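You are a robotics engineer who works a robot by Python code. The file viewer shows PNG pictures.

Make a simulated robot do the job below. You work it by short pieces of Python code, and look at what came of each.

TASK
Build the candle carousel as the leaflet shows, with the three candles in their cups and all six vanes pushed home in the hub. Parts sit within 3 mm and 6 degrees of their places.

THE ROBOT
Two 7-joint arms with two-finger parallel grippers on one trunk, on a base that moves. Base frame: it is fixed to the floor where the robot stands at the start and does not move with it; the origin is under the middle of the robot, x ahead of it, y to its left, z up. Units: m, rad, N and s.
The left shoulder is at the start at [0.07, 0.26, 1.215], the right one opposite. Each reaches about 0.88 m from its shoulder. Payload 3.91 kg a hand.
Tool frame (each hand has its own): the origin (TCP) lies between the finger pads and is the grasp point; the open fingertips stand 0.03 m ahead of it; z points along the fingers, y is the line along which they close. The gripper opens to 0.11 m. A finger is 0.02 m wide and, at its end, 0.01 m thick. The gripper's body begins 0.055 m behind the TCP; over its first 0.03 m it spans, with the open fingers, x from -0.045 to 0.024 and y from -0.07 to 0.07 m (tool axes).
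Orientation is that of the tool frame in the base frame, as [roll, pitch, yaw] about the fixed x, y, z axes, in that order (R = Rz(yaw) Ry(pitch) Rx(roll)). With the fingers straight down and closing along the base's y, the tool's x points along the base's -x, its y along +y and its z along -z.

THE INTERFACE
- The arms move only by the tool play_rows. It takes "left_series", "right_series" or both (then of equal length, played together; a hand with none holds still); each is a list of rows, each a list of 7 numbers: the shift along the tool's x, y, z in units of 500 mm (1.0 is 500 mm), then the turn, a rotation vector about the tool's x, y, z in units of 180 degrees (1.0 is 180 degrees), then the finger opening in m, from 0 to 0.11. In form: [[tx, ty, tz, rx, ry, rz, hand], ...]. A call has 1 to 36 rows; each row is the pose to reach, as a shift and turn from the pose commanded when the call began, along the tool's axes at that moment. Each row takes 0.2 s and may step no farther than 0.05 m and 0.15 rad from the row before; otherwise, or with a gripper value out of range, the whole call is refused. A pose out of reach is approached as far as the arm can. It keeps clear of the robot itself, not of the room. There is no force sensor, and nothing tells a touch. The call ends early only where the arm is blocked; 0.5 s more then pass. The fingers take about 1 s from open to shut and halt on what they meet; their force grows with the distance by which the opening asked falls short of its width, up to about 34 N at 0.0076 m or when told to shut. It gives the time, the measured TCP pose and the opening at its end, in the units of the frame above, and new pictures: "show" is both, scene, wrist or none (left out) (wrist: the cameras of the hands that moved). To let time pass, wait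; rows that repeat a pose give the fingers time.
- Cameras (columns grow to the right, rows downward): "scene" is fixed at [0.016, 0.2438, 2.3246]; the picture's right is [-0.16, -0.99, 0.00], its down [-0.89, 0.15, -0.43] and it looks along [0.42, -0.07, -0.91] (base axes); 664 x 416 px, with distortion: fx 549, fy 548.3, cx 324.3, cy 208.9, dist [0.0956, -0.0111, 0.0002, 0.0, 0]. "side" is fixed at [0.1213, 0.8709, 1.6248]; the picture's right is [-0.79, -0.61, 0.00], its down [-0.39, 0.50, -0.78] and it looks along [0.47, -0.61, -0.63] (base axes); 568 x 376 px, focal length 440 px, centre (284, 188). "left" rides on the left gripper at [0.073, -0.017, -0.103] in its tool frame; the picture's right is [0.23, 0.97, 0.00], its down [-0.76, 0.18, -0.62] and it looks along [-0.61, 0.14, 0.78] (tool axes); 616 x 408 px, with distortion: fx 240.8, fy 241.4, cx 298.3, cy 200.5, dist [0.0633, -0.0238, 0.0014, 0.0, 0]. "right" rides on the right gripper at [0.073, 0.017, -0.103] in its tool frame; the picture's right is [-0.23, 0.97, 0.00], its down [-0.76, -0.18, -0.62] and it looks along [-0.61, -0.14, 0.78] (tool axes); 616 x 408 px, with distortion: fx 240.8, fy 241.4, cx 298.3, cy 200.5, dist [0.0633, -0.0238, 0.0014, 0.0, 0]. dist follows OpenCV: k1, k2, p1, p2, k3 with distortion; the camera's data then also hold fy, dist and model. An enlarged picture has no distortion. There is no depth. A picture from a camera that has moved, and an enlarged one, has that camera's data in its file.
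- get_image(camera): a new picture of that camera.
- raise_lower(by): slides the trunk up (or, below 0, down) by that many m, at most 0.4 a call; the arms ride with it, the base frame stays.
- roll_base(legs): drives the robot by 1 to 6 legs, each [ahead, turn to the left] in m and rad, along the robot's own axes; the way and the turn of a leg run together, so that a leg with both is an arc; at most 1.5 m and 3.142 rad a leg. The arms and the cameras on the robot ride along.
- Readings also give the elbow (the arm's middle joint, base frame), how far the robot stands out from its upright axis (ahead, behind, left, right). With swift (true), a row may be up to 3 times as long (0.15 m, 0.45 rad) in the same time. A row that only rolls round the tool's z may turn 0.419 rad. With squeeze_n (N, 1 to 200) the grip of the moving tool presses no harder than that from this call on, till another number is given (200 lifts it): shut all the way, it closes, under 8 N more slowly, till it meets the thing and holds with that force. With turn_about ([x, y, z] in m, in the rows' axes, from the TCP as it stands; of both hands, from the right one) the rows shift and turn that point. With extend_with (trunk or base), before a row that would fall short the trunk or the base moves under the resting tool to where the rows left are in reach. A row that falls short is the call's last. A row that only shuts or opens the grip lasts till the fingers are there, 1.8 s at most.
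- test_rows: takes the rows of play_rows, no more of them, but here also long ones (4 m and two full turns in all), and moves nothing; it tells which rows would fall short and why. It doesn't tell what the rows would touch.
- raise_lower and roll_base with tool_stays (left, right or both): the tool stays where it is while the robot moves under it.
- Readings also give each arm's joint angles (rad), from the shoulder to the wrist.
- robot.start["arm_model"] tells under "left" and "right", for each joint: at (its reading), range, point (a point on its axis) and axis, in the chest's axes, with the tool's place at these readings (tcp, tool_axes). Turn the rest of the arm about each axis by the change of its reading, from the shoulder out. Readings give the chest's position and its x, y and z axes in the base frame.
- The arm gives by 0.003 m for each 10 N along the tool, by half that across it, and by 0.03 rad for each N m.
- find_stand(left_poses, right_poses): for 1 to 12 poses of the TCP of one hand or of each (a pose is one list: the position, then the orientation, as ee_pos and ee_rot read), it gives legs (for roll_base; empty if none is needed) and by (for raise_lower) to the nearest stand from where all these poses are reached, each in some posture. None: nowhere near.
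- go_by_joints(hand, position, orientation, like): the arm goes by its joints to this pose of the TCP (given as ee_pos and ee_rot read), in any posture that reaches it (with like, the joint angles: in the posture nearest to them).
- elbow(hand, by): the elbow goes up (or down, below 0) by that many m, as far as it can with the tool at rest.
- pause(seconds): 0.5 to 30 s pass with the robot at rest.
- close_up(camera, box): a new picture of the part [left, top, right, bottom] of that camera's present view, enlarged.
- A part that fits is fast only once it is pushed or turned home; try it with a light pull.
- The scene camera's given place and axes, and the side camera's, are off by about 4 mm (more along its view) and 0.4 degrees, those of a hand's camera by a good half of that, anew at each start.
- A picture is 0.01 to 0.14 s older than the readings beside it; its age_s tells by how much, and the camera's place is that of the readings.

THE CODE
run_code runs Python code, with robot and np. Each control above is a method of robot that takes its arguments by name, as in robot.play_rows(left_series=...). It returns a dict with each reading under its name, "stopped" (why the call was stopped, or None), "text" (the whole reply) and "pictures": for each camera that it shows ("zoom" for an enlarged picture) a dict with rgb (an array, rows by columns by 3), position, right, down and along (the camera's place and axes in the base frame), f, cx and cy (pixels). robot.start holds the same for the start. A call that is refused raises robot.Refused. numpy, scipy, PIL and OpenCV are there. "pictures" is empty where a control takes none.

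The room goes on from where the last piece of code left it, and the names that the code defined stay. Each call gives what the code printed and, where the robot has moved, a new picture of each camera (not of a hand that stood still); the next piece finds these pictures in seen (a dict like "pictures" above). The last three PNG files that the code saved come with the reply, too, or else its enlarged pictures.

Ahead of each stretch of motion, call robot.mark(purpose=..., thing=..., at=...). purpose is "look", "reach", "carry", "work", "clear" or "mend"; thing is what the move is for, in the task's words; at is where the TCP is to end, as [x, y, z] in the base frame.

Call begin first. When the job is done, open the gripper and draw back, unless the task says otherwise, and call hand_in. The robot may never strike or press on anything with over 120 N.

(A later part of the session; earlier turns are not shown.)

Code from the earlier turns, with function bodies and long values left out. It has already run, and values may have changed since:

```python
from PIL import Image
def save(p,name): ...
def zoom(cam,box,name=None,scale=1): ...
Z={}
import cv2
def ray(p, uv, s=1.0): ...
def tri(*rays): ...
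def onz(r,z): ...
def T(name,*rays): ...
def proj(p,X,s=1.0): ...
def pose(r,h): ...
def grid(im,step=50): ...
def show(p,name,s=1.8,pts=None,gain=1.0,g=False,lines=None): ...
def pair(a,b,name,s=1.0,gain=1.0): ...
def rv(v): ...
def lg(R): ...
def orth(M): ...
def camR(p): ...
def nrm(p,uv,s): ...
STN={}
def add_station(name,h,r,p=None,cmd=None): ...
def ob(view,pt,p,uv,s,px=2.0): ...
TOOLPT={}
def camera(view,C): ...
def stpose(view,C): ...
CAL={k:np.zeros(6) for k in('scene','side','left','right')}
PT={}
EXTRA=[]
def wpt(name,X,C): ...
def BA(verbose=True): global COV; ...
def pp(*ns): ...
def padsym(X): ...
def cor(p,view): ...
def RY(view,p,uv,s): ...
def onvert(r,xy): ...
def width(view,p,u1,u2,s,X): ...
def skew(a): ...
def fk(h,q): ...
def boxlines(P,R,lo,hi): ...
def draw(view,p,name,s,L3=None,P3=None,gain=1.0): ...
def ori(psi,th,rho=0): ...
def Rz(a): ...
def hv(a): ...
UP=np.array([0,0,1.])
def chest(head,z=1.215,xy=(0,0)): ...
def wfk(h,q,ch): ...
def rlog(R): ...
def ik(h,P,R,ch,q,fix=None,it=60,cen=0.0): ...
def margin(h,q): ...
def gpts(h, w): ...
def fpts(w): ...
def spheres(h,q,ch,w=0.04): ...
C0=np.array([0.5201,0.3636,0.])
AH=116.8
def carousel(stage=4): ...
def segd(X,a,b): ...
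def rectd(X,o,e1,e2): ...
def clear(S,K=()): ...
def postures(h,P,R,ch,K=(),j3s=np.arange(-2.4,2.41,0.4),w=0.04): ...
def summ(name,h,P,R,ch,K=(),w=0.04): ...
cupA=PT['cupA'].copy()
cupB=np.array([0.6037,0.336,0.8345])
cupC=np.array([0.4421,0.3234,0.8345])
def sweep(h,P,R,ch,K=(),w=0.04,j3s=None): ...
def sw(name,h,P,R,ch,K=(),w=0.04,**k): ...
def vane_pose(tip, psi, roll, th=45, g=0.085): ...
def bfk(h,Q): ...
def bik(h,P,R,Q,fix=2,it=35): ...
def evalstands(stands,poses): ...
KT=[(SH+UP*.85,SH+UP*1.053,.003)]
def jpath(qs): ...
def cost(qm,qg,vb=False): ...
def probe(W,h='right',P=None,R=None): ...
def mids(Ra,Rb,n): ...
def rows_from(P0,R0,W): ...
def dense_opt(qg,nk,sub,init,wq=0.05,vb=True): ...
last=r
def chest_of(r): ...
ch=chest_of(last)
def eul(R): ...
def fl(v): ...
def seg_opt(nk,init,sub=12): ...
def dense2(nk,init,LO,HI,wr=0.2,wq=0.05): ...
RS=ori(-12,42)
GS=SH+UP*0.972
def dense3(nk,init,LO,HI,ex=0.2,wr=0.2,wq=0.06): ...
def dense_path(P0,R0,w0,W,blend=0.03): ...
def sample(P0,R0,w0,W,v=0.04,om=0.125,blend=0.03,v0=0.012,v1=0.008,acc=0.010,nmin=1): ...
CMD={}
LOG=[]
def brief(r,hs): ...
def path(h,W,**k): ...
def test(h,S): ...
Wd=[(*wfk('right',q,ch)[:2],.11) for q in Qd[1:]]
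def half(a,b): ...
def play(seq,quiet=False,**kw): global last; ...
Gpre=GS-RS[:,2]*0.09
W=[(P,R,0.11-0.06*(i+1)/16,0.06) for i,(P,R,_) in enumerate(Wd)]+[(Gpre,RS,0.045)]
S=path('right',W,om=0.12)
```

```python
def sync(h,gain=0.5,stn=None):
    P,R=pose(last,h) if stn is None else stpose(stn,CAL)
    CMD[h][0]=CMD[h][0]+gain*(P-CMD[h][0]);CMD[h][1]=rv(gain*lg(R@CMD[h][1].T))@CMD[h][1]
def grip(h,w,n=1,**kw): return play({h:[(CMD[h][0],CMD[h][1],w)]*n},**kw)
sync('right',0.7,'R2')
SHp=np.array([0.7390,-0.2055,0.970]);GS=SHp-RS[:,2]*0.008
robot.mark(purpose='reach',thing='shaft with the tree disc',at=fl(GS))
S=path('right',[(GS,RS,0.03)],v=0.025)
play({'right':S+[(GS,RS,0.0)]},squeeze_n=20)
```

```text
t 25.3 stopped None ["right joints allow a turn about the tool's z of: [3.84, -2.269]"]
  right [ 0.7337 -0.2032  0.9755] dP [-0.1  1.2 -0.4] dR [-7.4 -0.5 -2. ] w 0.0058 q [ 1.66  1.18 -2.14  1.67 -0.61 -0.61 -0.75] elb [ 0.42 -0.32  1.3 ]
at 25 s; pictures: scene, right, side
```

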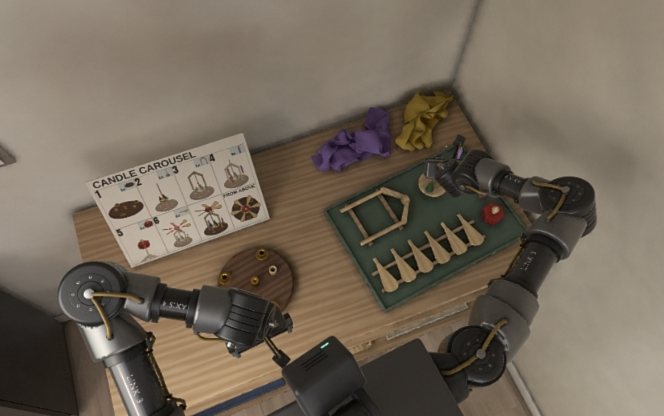

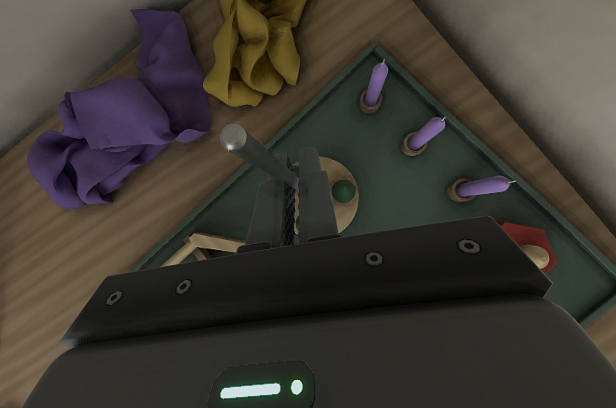

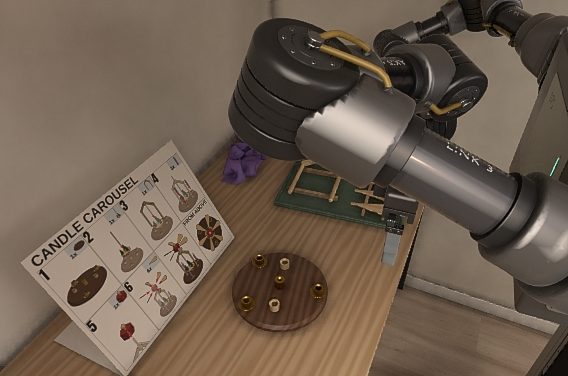

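```python
add_station('R3','right',last,seen['right'])
Z['R3s']=zoom('right',[205,105,375,240]);Z['R3c']=zoom('right',[350,45,530,215])
P3,R3_=stpose('R3',CAL)
# shaft in the hand (tool frame), from where it stood
top_t=R3_.T@(PT['shtop']-P3);ax_t=R3_.T@UP;print(top_t,ax_t)
RP=Rz(72)@RS
hover=np.array([*PT['bear'][:2],0.970+0.055])-RP[:,2]*0.008
S=path('right',[(GS+UP*0.085,RS,0.0,0.03),((0.62,0.06,1.065),Rz(35)@RS,0.0,0.12),(hover+UP*0.025,RP,0.0,0.025),(hover,RP,0.0)],v=0.038,v0=0.008)
print(len(S))
if test('right',S):
    robot.mark(purpose='carry',thing='shaft with the tree disc',at=fl(hover-UP*0.042))
    play({'right':S})
show(Z['R3s'],'a.png');show(Z['R3c'],'b.png')
```

```text
[ 0.0548  0.0018 -0.0531] [ 0.6699  0.0076 -0.7424]
23
every row is in reach
t 30.9 stopped None ["right joints allow a turn about the tool's z of: [4.014, -2.443]"]
  right [0.5167 0.3591 1.0299] dP [-0.3  0.1 -1. ] dR [-2.9 -4.9 -3.3] w 0.0058 q [ 1.64  0.25 -1.92  1.96 -0.74 -0.63 -0.81] elb [0.53 0.   1.32]
at 31 s; pictures: scene, right, side, a.png, b.png
```

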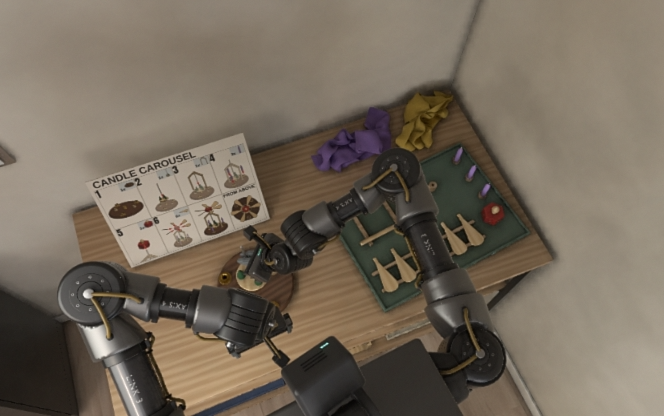

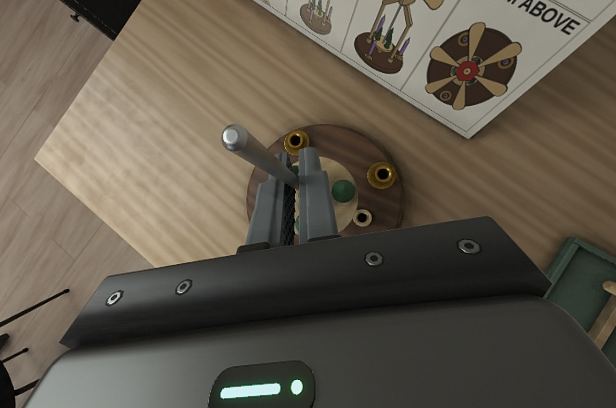

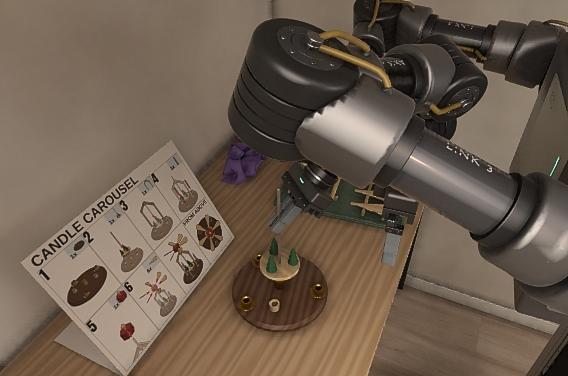

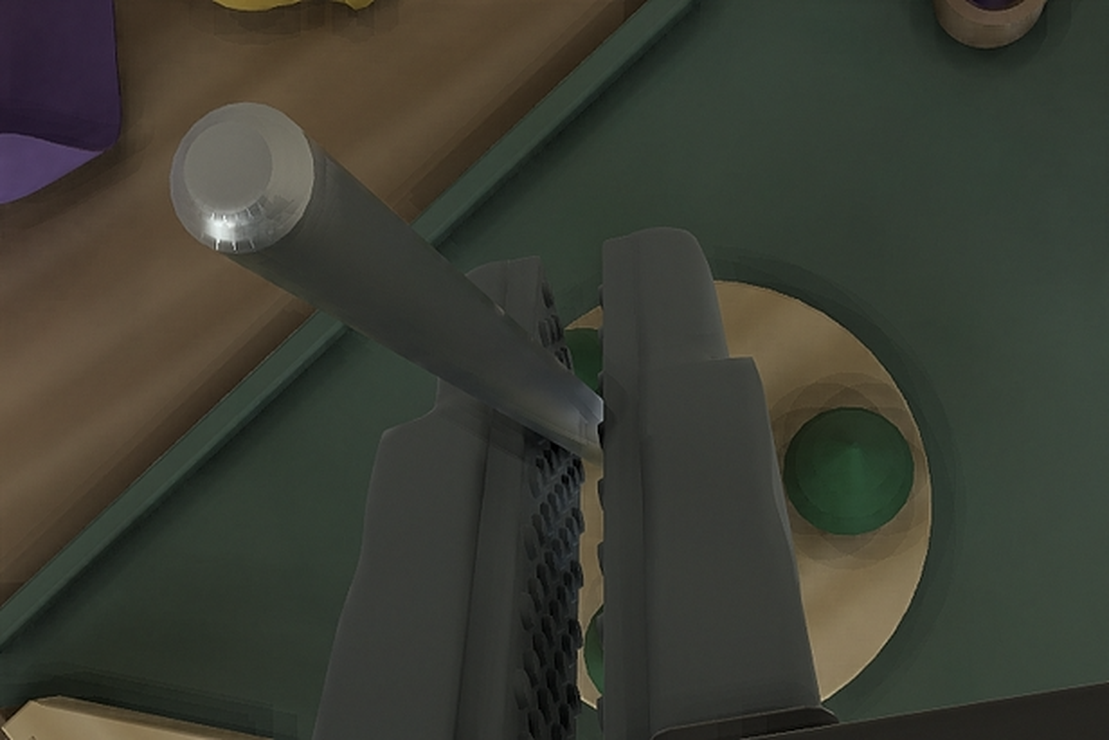

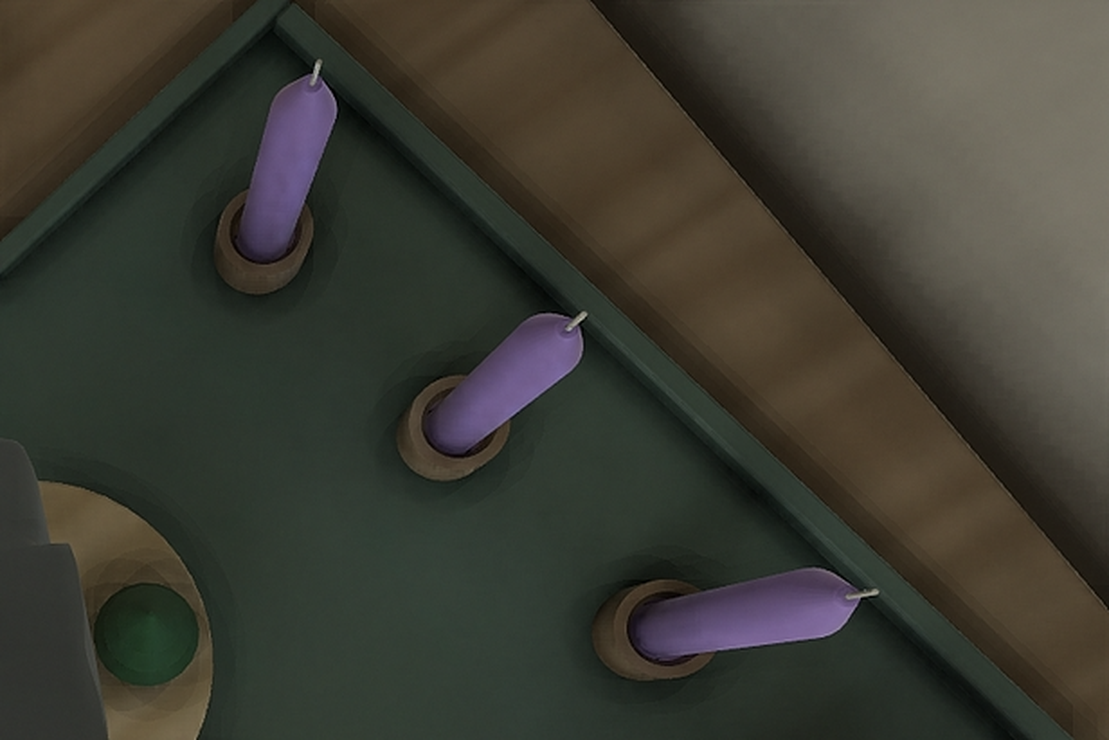

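```python
for n,q in dict(c1=(314,82),c2=(569,328),c3=(852,597)).items(): ob('R3',n,Z['R3c'],q,1.8,2)
add_station('R4','right',last,seen['right'])
Z['d4']=zoom('side',[225,180,335,300],'a.png',1.8)
Z['L4']=zoom('left',[200,150,312,250],'b.png',1.8)
Z['R4']=zoom('right',[210,110,410,240],'c.png',1.8)
print(Z['L4']['position'],Z['L1b']['position'])
```

```text
[0.2276 0.3008 1.2311] [0.2277 0.3022 1.2304]
at 31 s; pictures: a.png, b.png, c.png
```

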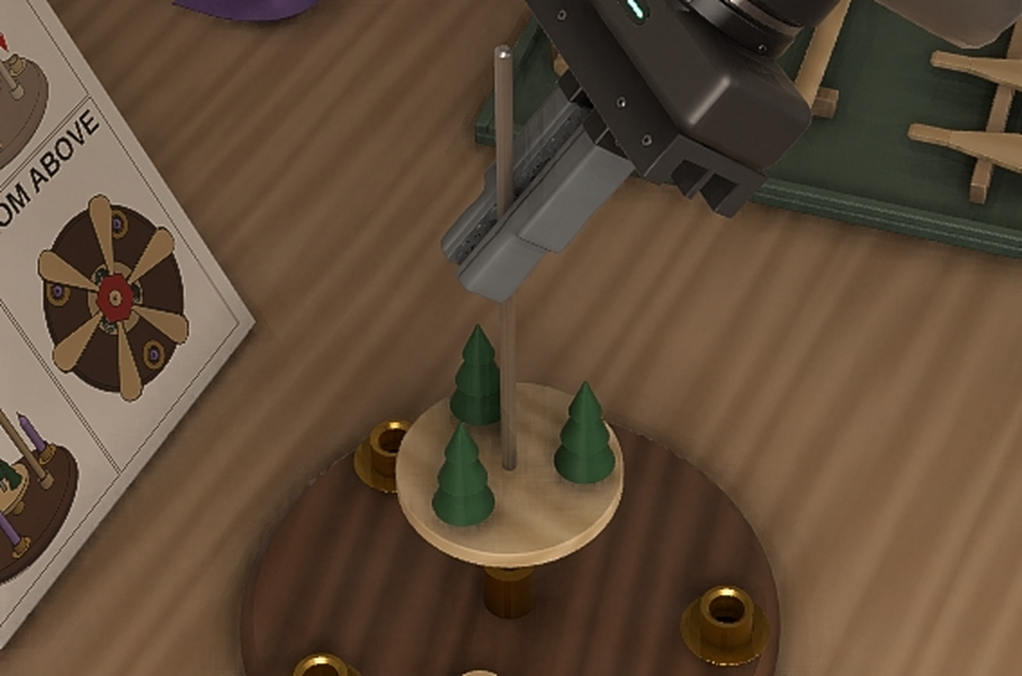

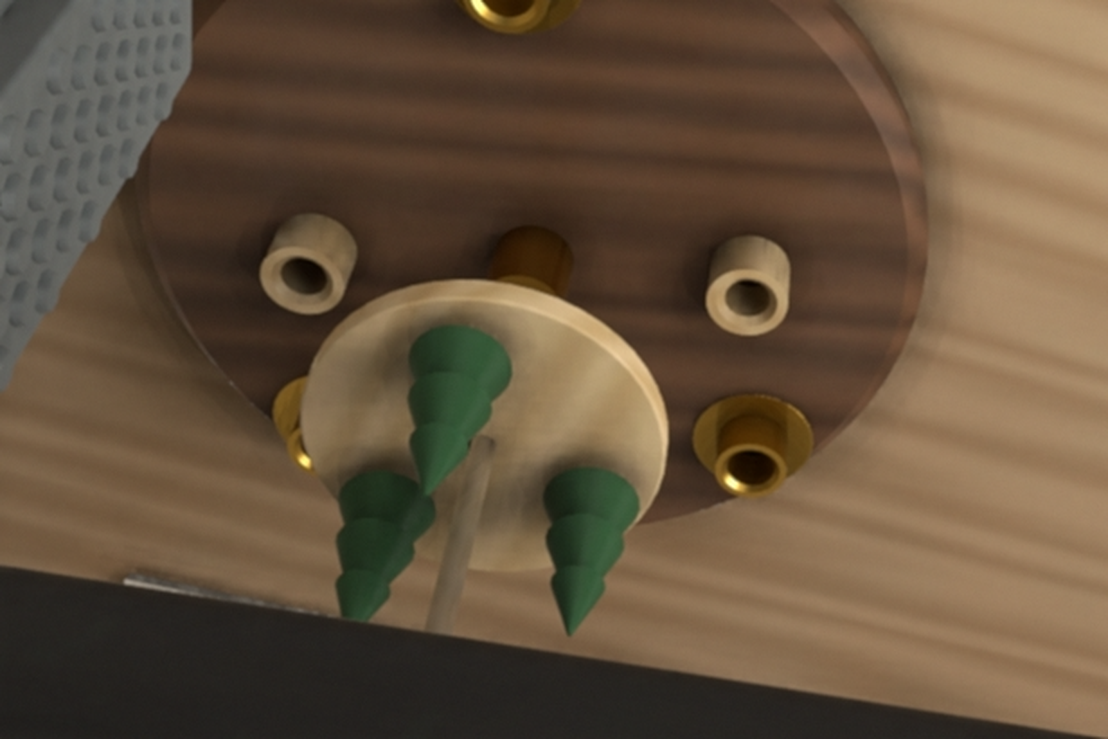

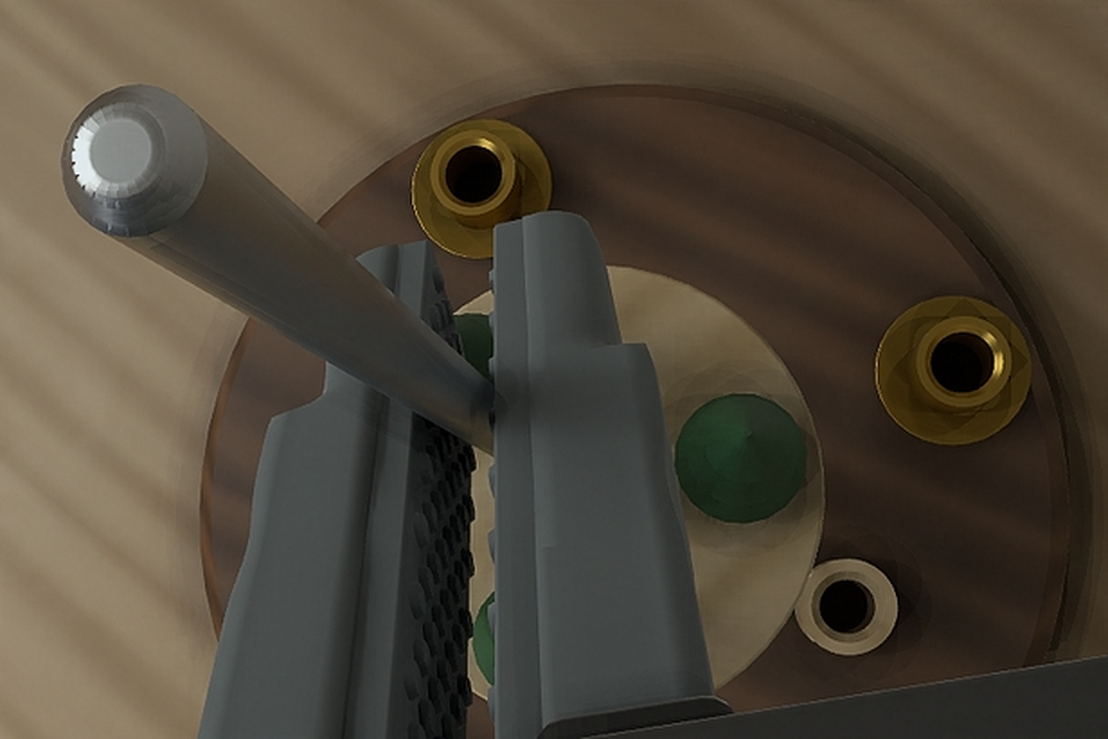

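```python
add_station('L4','left',last,Z['L4']);STN['L4']['P']=(STN['L4']['P']+stpose('L1',CAL)[0])/2;STN['L4']['R']=orth(STN['L4']['R']+stpose('L1',CAL)[1])
for n,q in dict(cupA=(474,173),cupB=(964,363),sockR=(846,606)).items(): ob('R4',n,Z['R4'],q,1.8,1.5)
for n,q in dict(sockR=(304,278),sockL=(747,301),cupA=(751,468)).items(): ob('L4',n,Z['L4'],q,1.8,1.5)
for n,q in dict(h_top=(502,49),h_foot=(509,466),h_t1=(586,380),h_t2=(462,423),h_t3=(478,322)).items(): ob('side',n,Z['d4'],q,1.8,1.5)
for n,q in dict(h_foot=(484,443),h_t1=(427,497),h_t2=(570,637)).items(): ob('L4',n,Z['L4'],q,1.8,2)
for n,q in dict(h_top=(119,151),h_t3=(747,436)).items(): ob('R4',n,Z['R4'],q,1.8,3)
s=BA();pp('h_top','h_foot','h_t1','h_t2','h_t3','bear','Rpada','c1','c3')
print((PT['h_t1']+PT['h_t2']+PT['h_t3'])/3)
ax=PT['h_top']-PT['h_foot'];L=np.linalg.norm(ax);ax/=L;print(ax,L,'tip',PT['h_foot']-ax*0.039)
P4,R4_=stpose('R4',CAL);print(P4,CMD['right'][0],R4_.T@(PT['h_top']-P4))
```

```text
rms 0.5405604334213998
  big R1 shfoot [0.5 2.8]
scene [-1.1 -0.6  2.8  1.3 -2.9 -1. ] +- [2.8 2.6 1.5 1.6 1.7 1. ]
side [ 3.5 -2.7  1.3  3.3  2.4  4.9] +- [1.6 1.9 2.1 1.5 1.3 1.2]
left [-1.1 -1.4  1.9 -1.1  0.4  0.3] +- [0.3 0.7 1.  1.8 1.3 1.2]
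right [ 0.8 -1.4  1.2 -0.4 -0.9  1.2] +- [0.2 0.7 1.  1.4 1.1 1. ]
h_top [0.5187 0.3647 1.1069] [0.6 0.8 1.2]
h_foot [0.5202 0.3629 0.8985] [0.9 0.7 1.7]
h_t1 [0.4944 0.3485 0.9504] [0.9 0.6 1.6]
h_t2 [0.5186 0.3923 0.9498] [0.9 0.7 1.6]
h_t3 [0.5444 0.3493 0.9506] [0.7 0.7 1.6]
bear [0.5198 0.3636 0.8432] [0.6 0.6 1.5]
Rpada [ 0.01   -0.055   0.0282] [0.1 0.2 1. ]
c1 [ 0.8209 -0.3039  0.8843] [1.  0.6 1.5]
c3 [ 0.689  -0.35    0.8843] [0.7 0.6 1.5]
[0.5192 0.3634 0.9503]
[-0.0071  0.0084  0.9999] 0.20841935039472867 tip [0.5205 0.3626 0.8595]
[0.5166 0.3591 1.0301] [0.517  0.359  1.0309] [ 0.0557 -0.0004 -0.0532]
at 31 s; pictures: none, as the robot has not moved
```

```python
def moved(h,pivot,dR=np.eye(3),dP=np.zeros(3)):
    P,R,w=CMD[h];return (pivot+dR@(P-pivot)+dP,dR@R,w)
tip=PT['h_foot']-ax*0.039+np.array([-0.0003,0.0003,0])
dR=rv(np.cross(ax,UP)*0.8);dP=np.r_[(PT['bear']-tip)[:2],0]
a=moved('right',tip,dR,dP-UP*0.010);b=moved('right',tip,dR,dP-UP*0.0425)
robot.mark(purpose='carry',thing='shaft with the tree disc',at=fl(b[0]))
play({'right':path('right',[(*a,0.004),b],v=0.007,v1=0.003)})
Z['d5']=zoom('side',[225,190,335,310],'a.png',1.8)
```

```text
t 32.8 stopped None ["right joints allow a turn about the tool's z of: [4.363, -2.269]"]
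  right [0.5182 0.3586 0.9877] dP [ 0.6  0.1 -0.7] dR [ 1.6 -3.2  5.6] w 0.0058 q [ 1.54  0.26 -1.95  1.9  -0.62 -0.66 -0.96] elb [ 0.54 -0.    1.28]
at 33 s; pictures: scene, right, side, a.png
```

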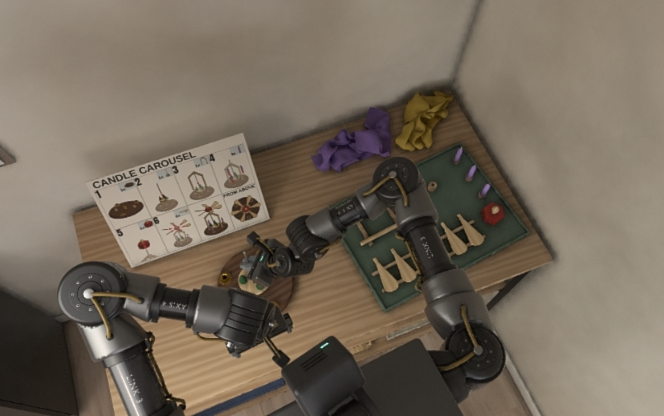

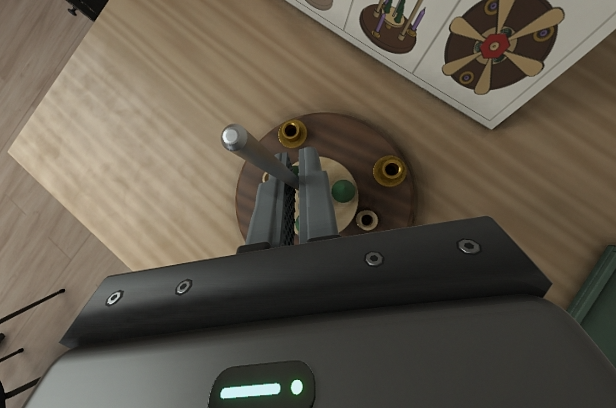

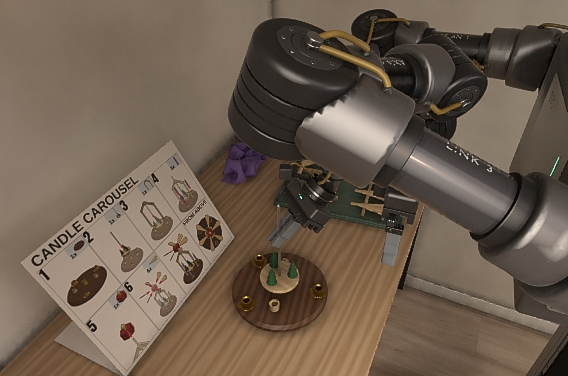

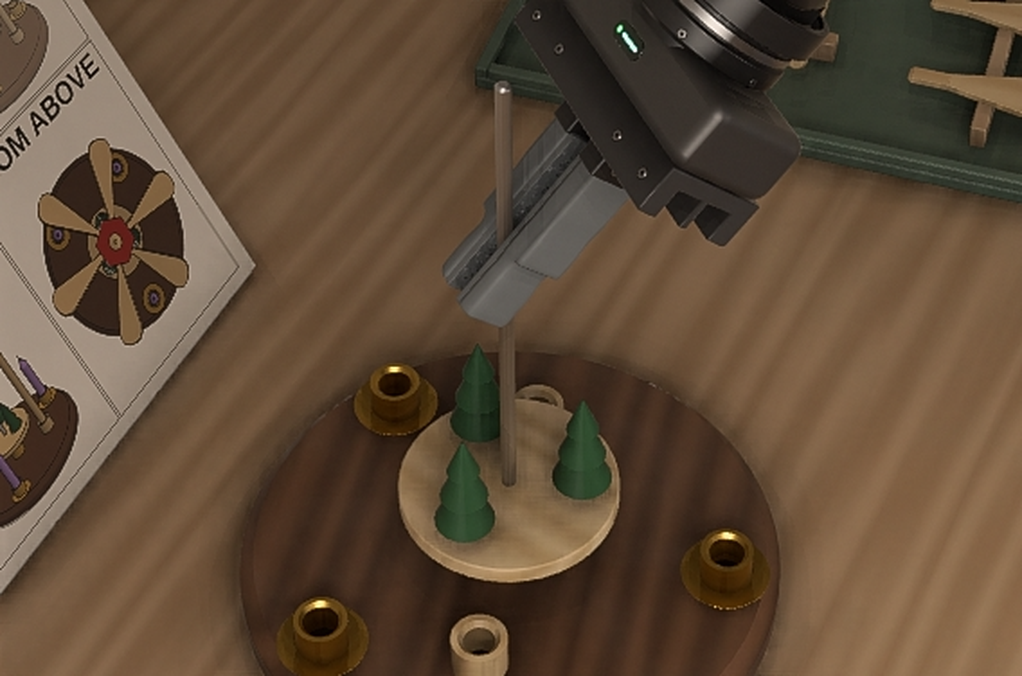

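```python
def shift(pa,pb,box):
    # sub-pixel shift of a patch between two equal zooms; box in raw px
    a=cv2.cvtColor(pa['rgb'],cv2.COLOR_RGB2GRAY).astype(np.float32);b=cv2.cvtColor(pb['rgb'],cv2.COLOR_RGB2GRAY).astype(np.float32)
    x0,y0,x1,y1=[int(v) for v in box];t=a[y0:y1,x0:x1];m_=cv2.matchTemplate(b,t,cv2.TM_CCOEFF_NORMED)
    _,mx,_,(x,y)=cv2.minMaxLoc(m_)
    def sub(l,c,r): return 0.5*(l-r)/(l-2*c+r)
    try: dx=sub(m_[y,x-1],m_[y,x],m_[y,x+1]);dy=sub(m_[y-1,x],m_[y,x],m_[y+1,x])
    except IndexError: dx=dy=0
    return np.round([x+dx-x0,y+dy-y0,mx],2)
robot.mark(purpose='work',thing='shaft with the tree disc',at=fl(CMD['right'][0]-UP*0.004))
play({'right':path('right',[moved('right',tip,dP=-UP*0.004)],v=0.002)})
Z['d6']=zoom('side',[225,190,335,310],'a.png',1.8)
print('disc',shift(Z['d5'],Z['d6'],(235,240,335,310)),'hand',shift(Z['d5'],Z['d6'],(320,40,400,110)),'cup',shift(Z['d5'],Z['d6'],(378,290,430,340)),'px per mm down',Z['d5']['f']/1000*0.62)
```

```text
t 33.6 stopped None ["right joints allow a turn about the tool's z of: [4.363, -2.269]"]
  right [0.5177 0.3587 0.9872] dP [0.1 0.2 2.8] dR [ 1.  -6.2  0.9] w 0.0058 q [ 1.53  0.26 -1.95  1.9  -0.62 -0.67 -0.96] elb [0.53 0.   1.27]
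disc [-0.05  0.61  0.99] hand [0.84 1.26 0.97] cup [-0.  0.  1.] px per mm down 0.854484
at 34 s; pictures: scene, side, a.png
```

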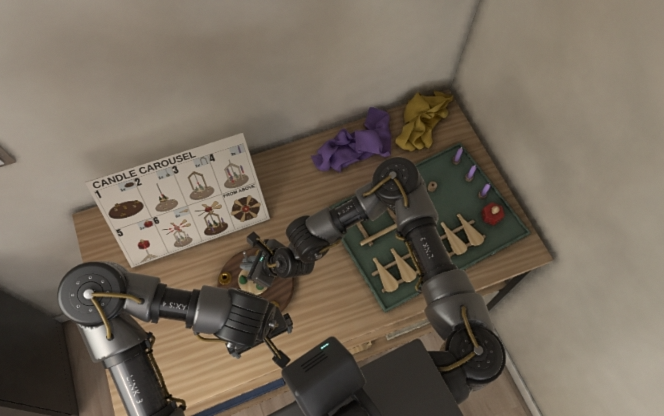

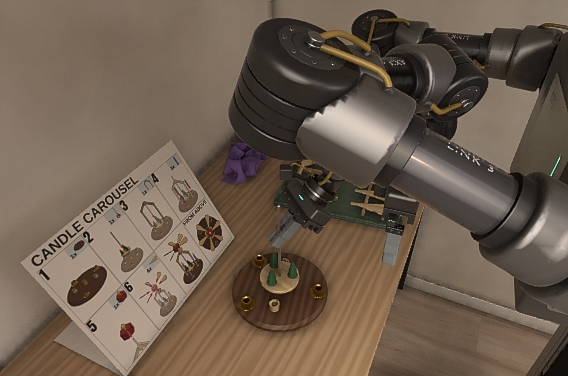

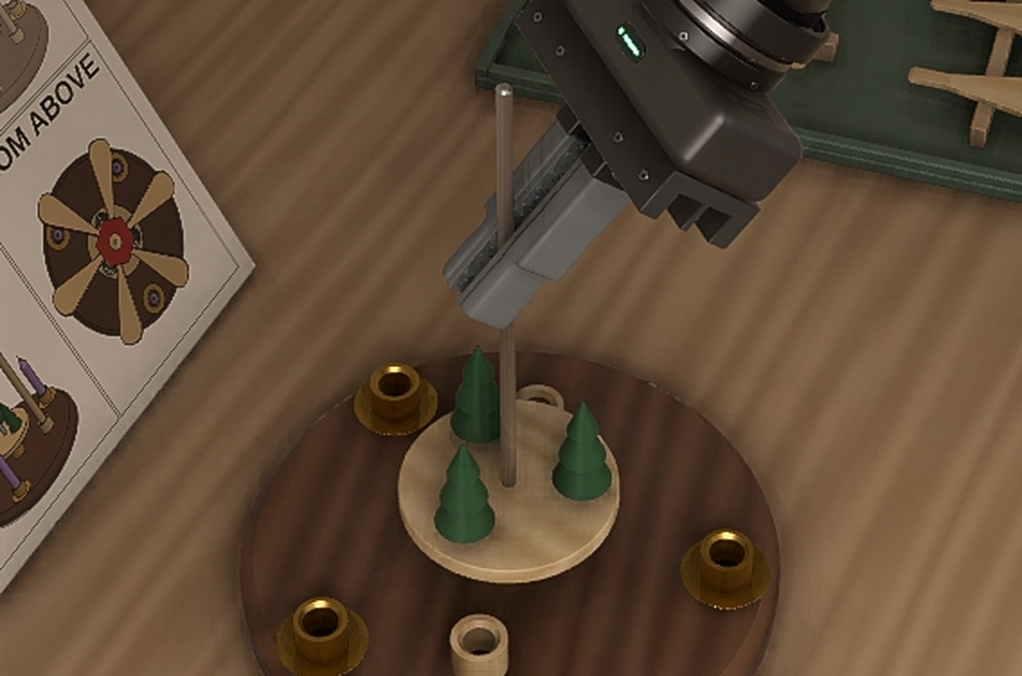

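```python
pp('legN','legF','bore','roofN','roofF','rail1')
def archframe():
    mid=(PT['legN']+PT['legF'])/2;ey=PT['legF']-PT['legN'];ey[2]=0;ey/=np.linalg.norm(ey)
    eu=np.cross(ey,UP);return mid,ey,eu
mid,ey,eu=archframe();hU=np.degrees(np.arctan2(eu[1],eu[0]));print(hU,(PT['bore']-mid)@eu,(PT['bore']-mid)@ey,(PT['rail1']-mid)@eu)
RA=ori(hU,-30);GApt=PT['legN']+eu*0.112;GA=GApt-RA[:,2]*0.017
preA=GA-RA[:,2]*0.055
P,R,_=CMD['right']
rel=[(P+UP*0.003,R,0.035)]
W=[(P+UP*0.003-R[:,2]*0.06,R,0.04,0.03),((0.56,0.10,1.03),ori(0,12),0.04,0.1),(preA-RA[:,2]*0.03,RA,0.04,0.03),(preA,RA,0.04)]
S=sample(*rel[0],W)
for o_ in sweep('right',GA,RA,ch,KT,j3s=[-2.3,-2.0,-1.6,-1.2,-0.8]): print(o_[1].round(2),wfk('right',o_[1],ch)[2][3],min(o_[3].values()))
RAP=ori(AH-90,60);sR=PT['sockR']
fut=[(GA,RA,.04),(GA+UP*.1,RA,0),((0.58,0.08,1.13),ori(-10,25),0),((0.56,0.2,1.21),RAP,0),(np.r_[sR[:2],1.21],RAP,0),(np.r_[sR[:2],0.94],RAP,0)]
print(len(S));test('right',rel+S[::2]+fut)
```

```text
legN [0.5868 0.047  0.8271] [0.7 0.7 1.5]
legF [0.6995 0.087  0.8271] [0.8 0.6 1.5]
bore [ 0.7032 -0.1037  0.8262] [1.  0.9 1.9]
roofN [ 0.6302 -0.0987  0.8313] [0.8 0.6 1.6]
roofF [ 0.7563 -0.0544  0.8318] [1.  0.6 1.6]
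rail1 [ 0.6187 -0.0883  0.8189] [0.9 0.9 1.8]
-70.45214717729597 0.1808848477675446 -0.0005602528369996001 0.13816519129068167
[ 1.44  0.87 -2.3   1.24 -0.49  0.62  0.53] [ 0.4837 -0.2305  1.2437] 0.0461329302889278
[ 1.31  0.9  -2.    1.2  -0.74  0.56  0.36] [ 0.4734 -0.2397  1.2206] 0.04122605271244863
[ 1.13  0.9  -1.6   1.11 -1.03  0.44  0.16] [ 0.4618 -0.2421  1.1882] 0.031168069285897482
[ 0.96  0.86 -1.2   1.02 -1.27  0.26 -0.01] [ 0.4524 -0.2354  1.1559] 0.02064341670970001
27
right hand would fall short: row 21 (row 21: the arm would meet the other arm; short by 0.101 m and 0.0 rad; another posture of the arm reaches the last pose; with extend_with the robot looks for a place from which the rows are in reach)
at 34 s; pictures: scene, side
```

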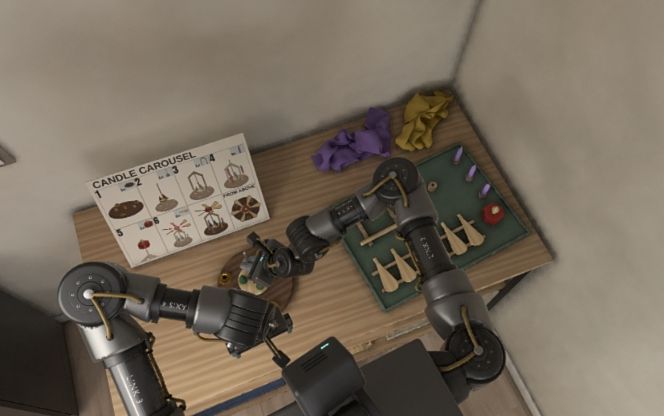

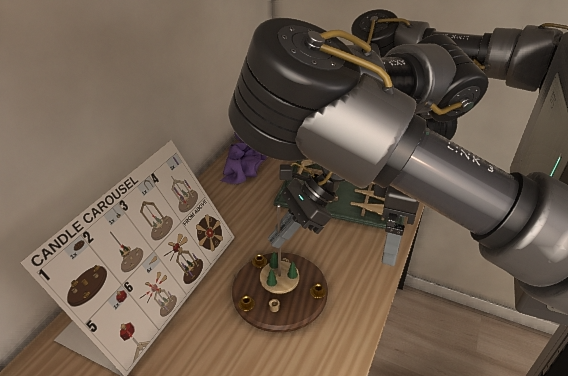

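```python
ch=chest_of(last);qL=np.array(last['left_joint angles'])
def allsph(h,q,w):
    P,R,_,_=wfk(h,q,ch);F=fpts(w);return np.r_[spheres(h,q,ch,w),np.c_[P+F[:,:3]@R.T,F[:,3]]]
def sdist(A,B): return (np.linalg.norm(A[:,None,:3]-B[None,:,:3],axis=2)-A[:,None,3]-B[None,:,3]).min()
SL=allsph('left',qL,.11)
RQ=[]
for z in(1.21,1.04,0.95):
    for o_ in sweep('right',np.r_[sR[:2],z]-RAP[:,2]*.017,RAP,ch,j3s=[-2.2,-1.9,-1.5,-1.1]):
        print(z,o_[1].round(2),wfk('right',o_[1],ch)[2][4],round(sdist(allsph('right',o_[1],.011),SL),3));RQ.append(allsph('right',o_[1],.011))
def occl(S,cam,X):
    o=camera(cam,CAL)[0];return min((segd(S[:,:3],o,np.array(x))-S[:,3]).min() for x in X)
tg=[C0+UP*.84,C0+UP*1.10,cupA,cupB,cupC]
print('now',occl(SL,'side',tg),occl(SL,'scene',tg))
for P,R in(((0.27,0.41,1.13),ori(197,0)),((0.33,0.45,1.13),ori(180,0)),((0.38,0.48,1.2),ori(160,0)),((0.36,0.44,1.28),ori(170,0)),((0.30,0.45,1.0),ori(175,-25)),((0.33,0.48,0.98),ori(160,-35)),((0.30,0.42,1.05),ori(180,-25))):
    for o_ in sweep('left',P,R,ch,j3s=[-2.2,-1.9,-1.5,-1.1,-0.7]):
        S_=allsph('left',o_[1],.11);print(P,o_[1].round(2),'right %.3f side %.3f scene %.3f'%(min(sdist(x,S_) for x in RQ),occl(S_,'side',tg),occl(S_,'scene',tg)))
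```

```text
1.21 [ 2.38 -0.11 -2.2   2.25 -1.09 -0.65  0.6 ] [0.3443 0.2376 1.378 ] 0.015
1.04 [ 1.39  0.23 -2.2   2.11  1.16 -1.64 -2.19] [0.3994 0.1652 1.102 ] 0.027
1.04 [ 1.23  0.34 -1.9   2.13  0.69 -1.61 -2.03] [0.4052 0.161  1.1124] 0.028
1.04 [ 1.    0.39 -1.5   2.14  0.07 -1.6  -1.8 ] [0.4147 0.159  1.1276] 0.031
1.04 [ 0.79  0.32 -1.1   2.13 -0.55 -1.61 -1.56] [0.4242 0.1616 1.1431] 0.034
0.95 [ 1.26  0.27 -2.2   1.96  0.71 -1.47 -1.77] [0.408  0.1555 1.0444] 0.054
0.95 [ 1.24  0.3  -1.9   1.97 -0.45 -1.47 -0.89] [0.4293 0.1841 1.0998] 0.044
0.95 [ 0.35  0.09 -1.1   1.92  1.18 -1.05  2.87] [0.3197 0.2162 1.0167] 0.042
now 0.01852156559643682 -0.008007763764674443
(0.38, 0.48, 1.2) [ 2.42  0.38 -2.2   2.14 -0.93  0.53  2.61] right 0.115 side 0.006 scene 0.035
(0.38, 0.48, 1.2) [ 2.24  0.46 -1.9   2.13 -1.24  0.49  2.58] right 0.116 side -0.020 scene 0.035
(0.36, 0.44, 1.28) [ 2.66  0.3  -2.2   2.12 -0.82  0.76  2.88] right 0.078 side 0.023 scene 0.006
(0.36, 0.44, 1.28) [ 2.47  0.38 -1.9   2.1  -1.16  0.72  2.84] right 0.078 side 0.023 scene 0.006
at 34 s; pictures: none, as the robot has not moved
```

```python
def follow(h,q,Wp,n=6):
    out=[];P0,R0,_,_=wfk(h,q,ch)
    for P,R,*_ in Wp:
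        for t in np.linspace(0,1,n+1)[1:]:
            q,e=ik(h,P0+(np.array(P)-P0)*t,R0@rv(lg(R0.T@R)*t),ch,q,it=15,cen=0.05);out.append((q,e))
        P0,R0=np.array(P),R
    return out
for P,R in(((0.30,0.41,1.13),ori(197,0)),((0.33,0.44,1.15),ori(195,0)),((0.36,0.45,1.2),ori(190,0)),((0.37,0.47,1.24),ori(190,0)),((0.40,0.48,1.2),ori(190,0)),((0.42,0.5,1.22),ori(185,0)),((0.36,0.46,1.28),ori(190,0))):
    q,e=follow('left',qL,[(P,R)])[-1]
    for j3 in(q[2],-2.2):
        q[2]=j3;q,e=ik('left',np.array(P),R,ch,q,fix=2)
        S_=allsph('left',q,.11);print(P,q.round(2),round(e,4),'right %.3f side %.3f scene %.3f'%(min(sdist(x,S_) for x in RQ),occl(S_,'side',tg),occl(S_,'scene',tg)))
```

```text
(0.3, 0.41, 1.13) [ 2.04  0.33 -1.72  2.48 -1.22  0.27 -2.54] 0.0 right 0.072 side -0.019 scene 0.014
(0.3, 0.41, 1.13) [ 2.38  0.18 -2.2   2.46 -0.71  0.22 -2.6 ] 0.0 right 0.070 side 0.053 scene 0.010
(0.33, 0.44, 1.15) [ 2.08  0.42 -1.75  2.37 -1.26  0.34 -2.78] 0.0 right 0.088 side -0.038 scene 0.018
(0.33, 0.44, 1.15) [ 2.38  0.29 -2.2   2.36 -0.8   0.33 -2.8 ] 0.0 right 0.088 side 0.014 scene 0.018
(0.36, 0.45, 1.2) [ 2.66  0.13 -2.54  2.22 -0.42  0.53 -2.98] 0.0 right 0.084 side 0.026 scene 0.013
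(0.36, 0.45, 1.2) [ 2.48  0.31 -2.2   2.23 -0.83  0.5  -2.98] 0.0048 right 0.082 side 0.029 scene 0.012
(0.37, 0.47, 1.24) [ 2.74  0.15 -2.55  2.18 -0.45  0.64 -2.97] 0.0188 right 0.089 side 0.020 scene 0.005
(0.37, 0.47, 1.24) [ 2.56  0.34 -2.2   2.2  -0.85  0.59 -2.97] 0.0257 right 0.090 side 0.028 scene 0.004
(0.4, 0.48, 1.2) [ 2.61  0.13 -2.55  2.13 -0.49  0.53 -2.96] 0.0301 right 0.080 side 0.004 scene 0.001
(0.4, 0.48, 1.2) [ 2.44  0.31 -2.2   2.17 -0.89  0.46 -2.96] 0.0388 right 0.083 side 0.010 scene 0.002
(0.42, 0.5, 1.22) [ 2.64  0.11 -2.55  2.1  -0.48  0.55 -2.93] 0.069 right 0.074 side 0.005 scene 0.001
(0.42, 0.5, 1.22) [ 2.48  0.31 -2.2   2.18 -0.89  0.43 -2.93] 0.0781 right 0.081 side 0.006 scene 0.002
(0.36, 0.46, 1.28) [ 2.84  0.15 -2.55  2.15 -0.41  0.77 -2.97] 0.0149 right 0.088 side 0.034 scene 0.002
(0.36, 0.46, 1.28) [ 2.67  0.33 -2.2   2.18 -0.82  0.71 -2.97] 0.0239 right 0.086 side 0.042 scene 0.000
at 34 s; pictures: none, as the robot has not moved
```

```python
robot.mark(purpose='clear',thing='shaft with the tree disc',at=fl(CMD['right'][0]+UP*0.003))
P,R,_=CMD['right']
play({'right':[(P+UP*0.003,R,0.0),(P+UP*0.003,R,0.035)]},squeeze_n=200)
S=path('right',W)
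SLp=path('left',[((0.305,0.41,1.135),ori(192,0),0.01)],v=0.008)
print(len(S),len(SLp))
robot.mark(purpose='reach',thing='arch',at=fl(GA))
play({'right':S,'left':SLp})
fut=[(GA,RA,.04),(GA+UP*.1,RA,0),((0.58,0.08,1.13),ori(-10,25),0),((0.56,0.2,1.21),RAP,0),(np.r_[sR[:2],1.21],RAP,0),(np.r_[sR[:2],0.94],RAP,0)]
test('right',fut)
```

```text
t 34.5 stopped None ["right joints allow a turn about the tool's z of: [4.363, -2.269]"]
  right [0.5179 0.3591 0.9879] dP [0.3 0.6 0.5] dR [3.7 2.5 3.9] w 0.0345 q [ 1.53  0.26 -1.94  1.9  -0.62 -0.66 -0.96] elb [ 0.53 -0.    1.27]
27 10
t 40.2 stopped None ["left joints allow a turn about the tool's z of: [0.349, -5.585]", "right joints allow a turn about the tool's z of: [2.967, -3.491]"]
  right [ 0.6384 -0.0922  0.8899] dP [2.1 0.3 0.5] dR [0.2 0.6 2.9] w 0.0397 q [ 1.42  0.96 -2.    1.22 -0.87  0.61  0.31] elb [ 0.47 -0.26  1.25]
  left [0.3048 0.4102 1.1343] dP [-0.2  0.2 -0.7] dR [3.5 0.8 3.2] w 0.0104 q [ 2.06  0.33 -1.71  2.46 -1.22  0.3  -2.64] elb [0.29 0.64 1.47]
every row is in reach
at 40 s; pictures: scene, right, left, side
```

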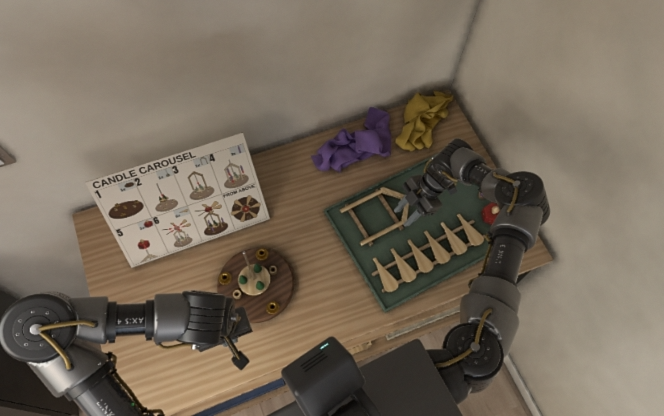

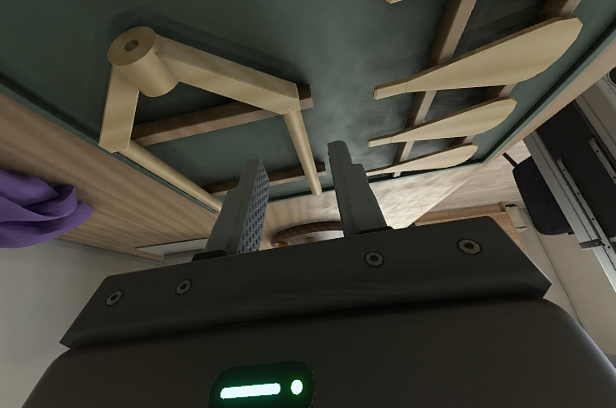

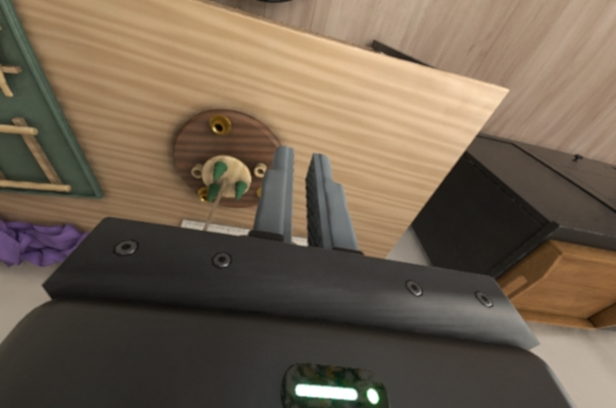

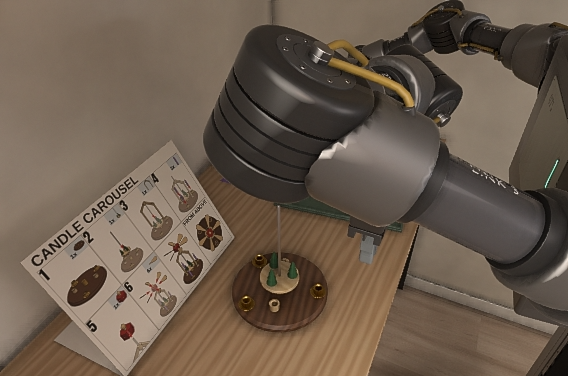

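```python
add_station('R5','right',last,seen['right']);add_station('L5','left',last,seen['left'])
Z['R5a']=zoom('right',[90,15,345,215],'a.png',1.8)
Z['R5v']=zoom('right',[350,10,600,190],'b.png',1.8)
Z['d7']=zoom('side',[225,195,335,320]);Z['s7']=zoom('scene',[205,242,316,322]);Z['L5']=zoom('left',[165,105,290,235])
def multi(ps,name,s=1.0,gain=1.0):
    ims=[show(p,None,s,gain=gain) if isinstance(p,dict) else p for p in ps]
    im=Image.new('RGB',(sum(i.width for i in ims),max(i.height for i in ims)));x=0
    for i in ims: im.paste(i,(x,0));x+=i.width
    im.save(name)
multi([Z['d7'],Z['s7']],'c.png',1.0,1.3)
```

```text
at 40 s; pictures: a.png, b.png, c.png
```

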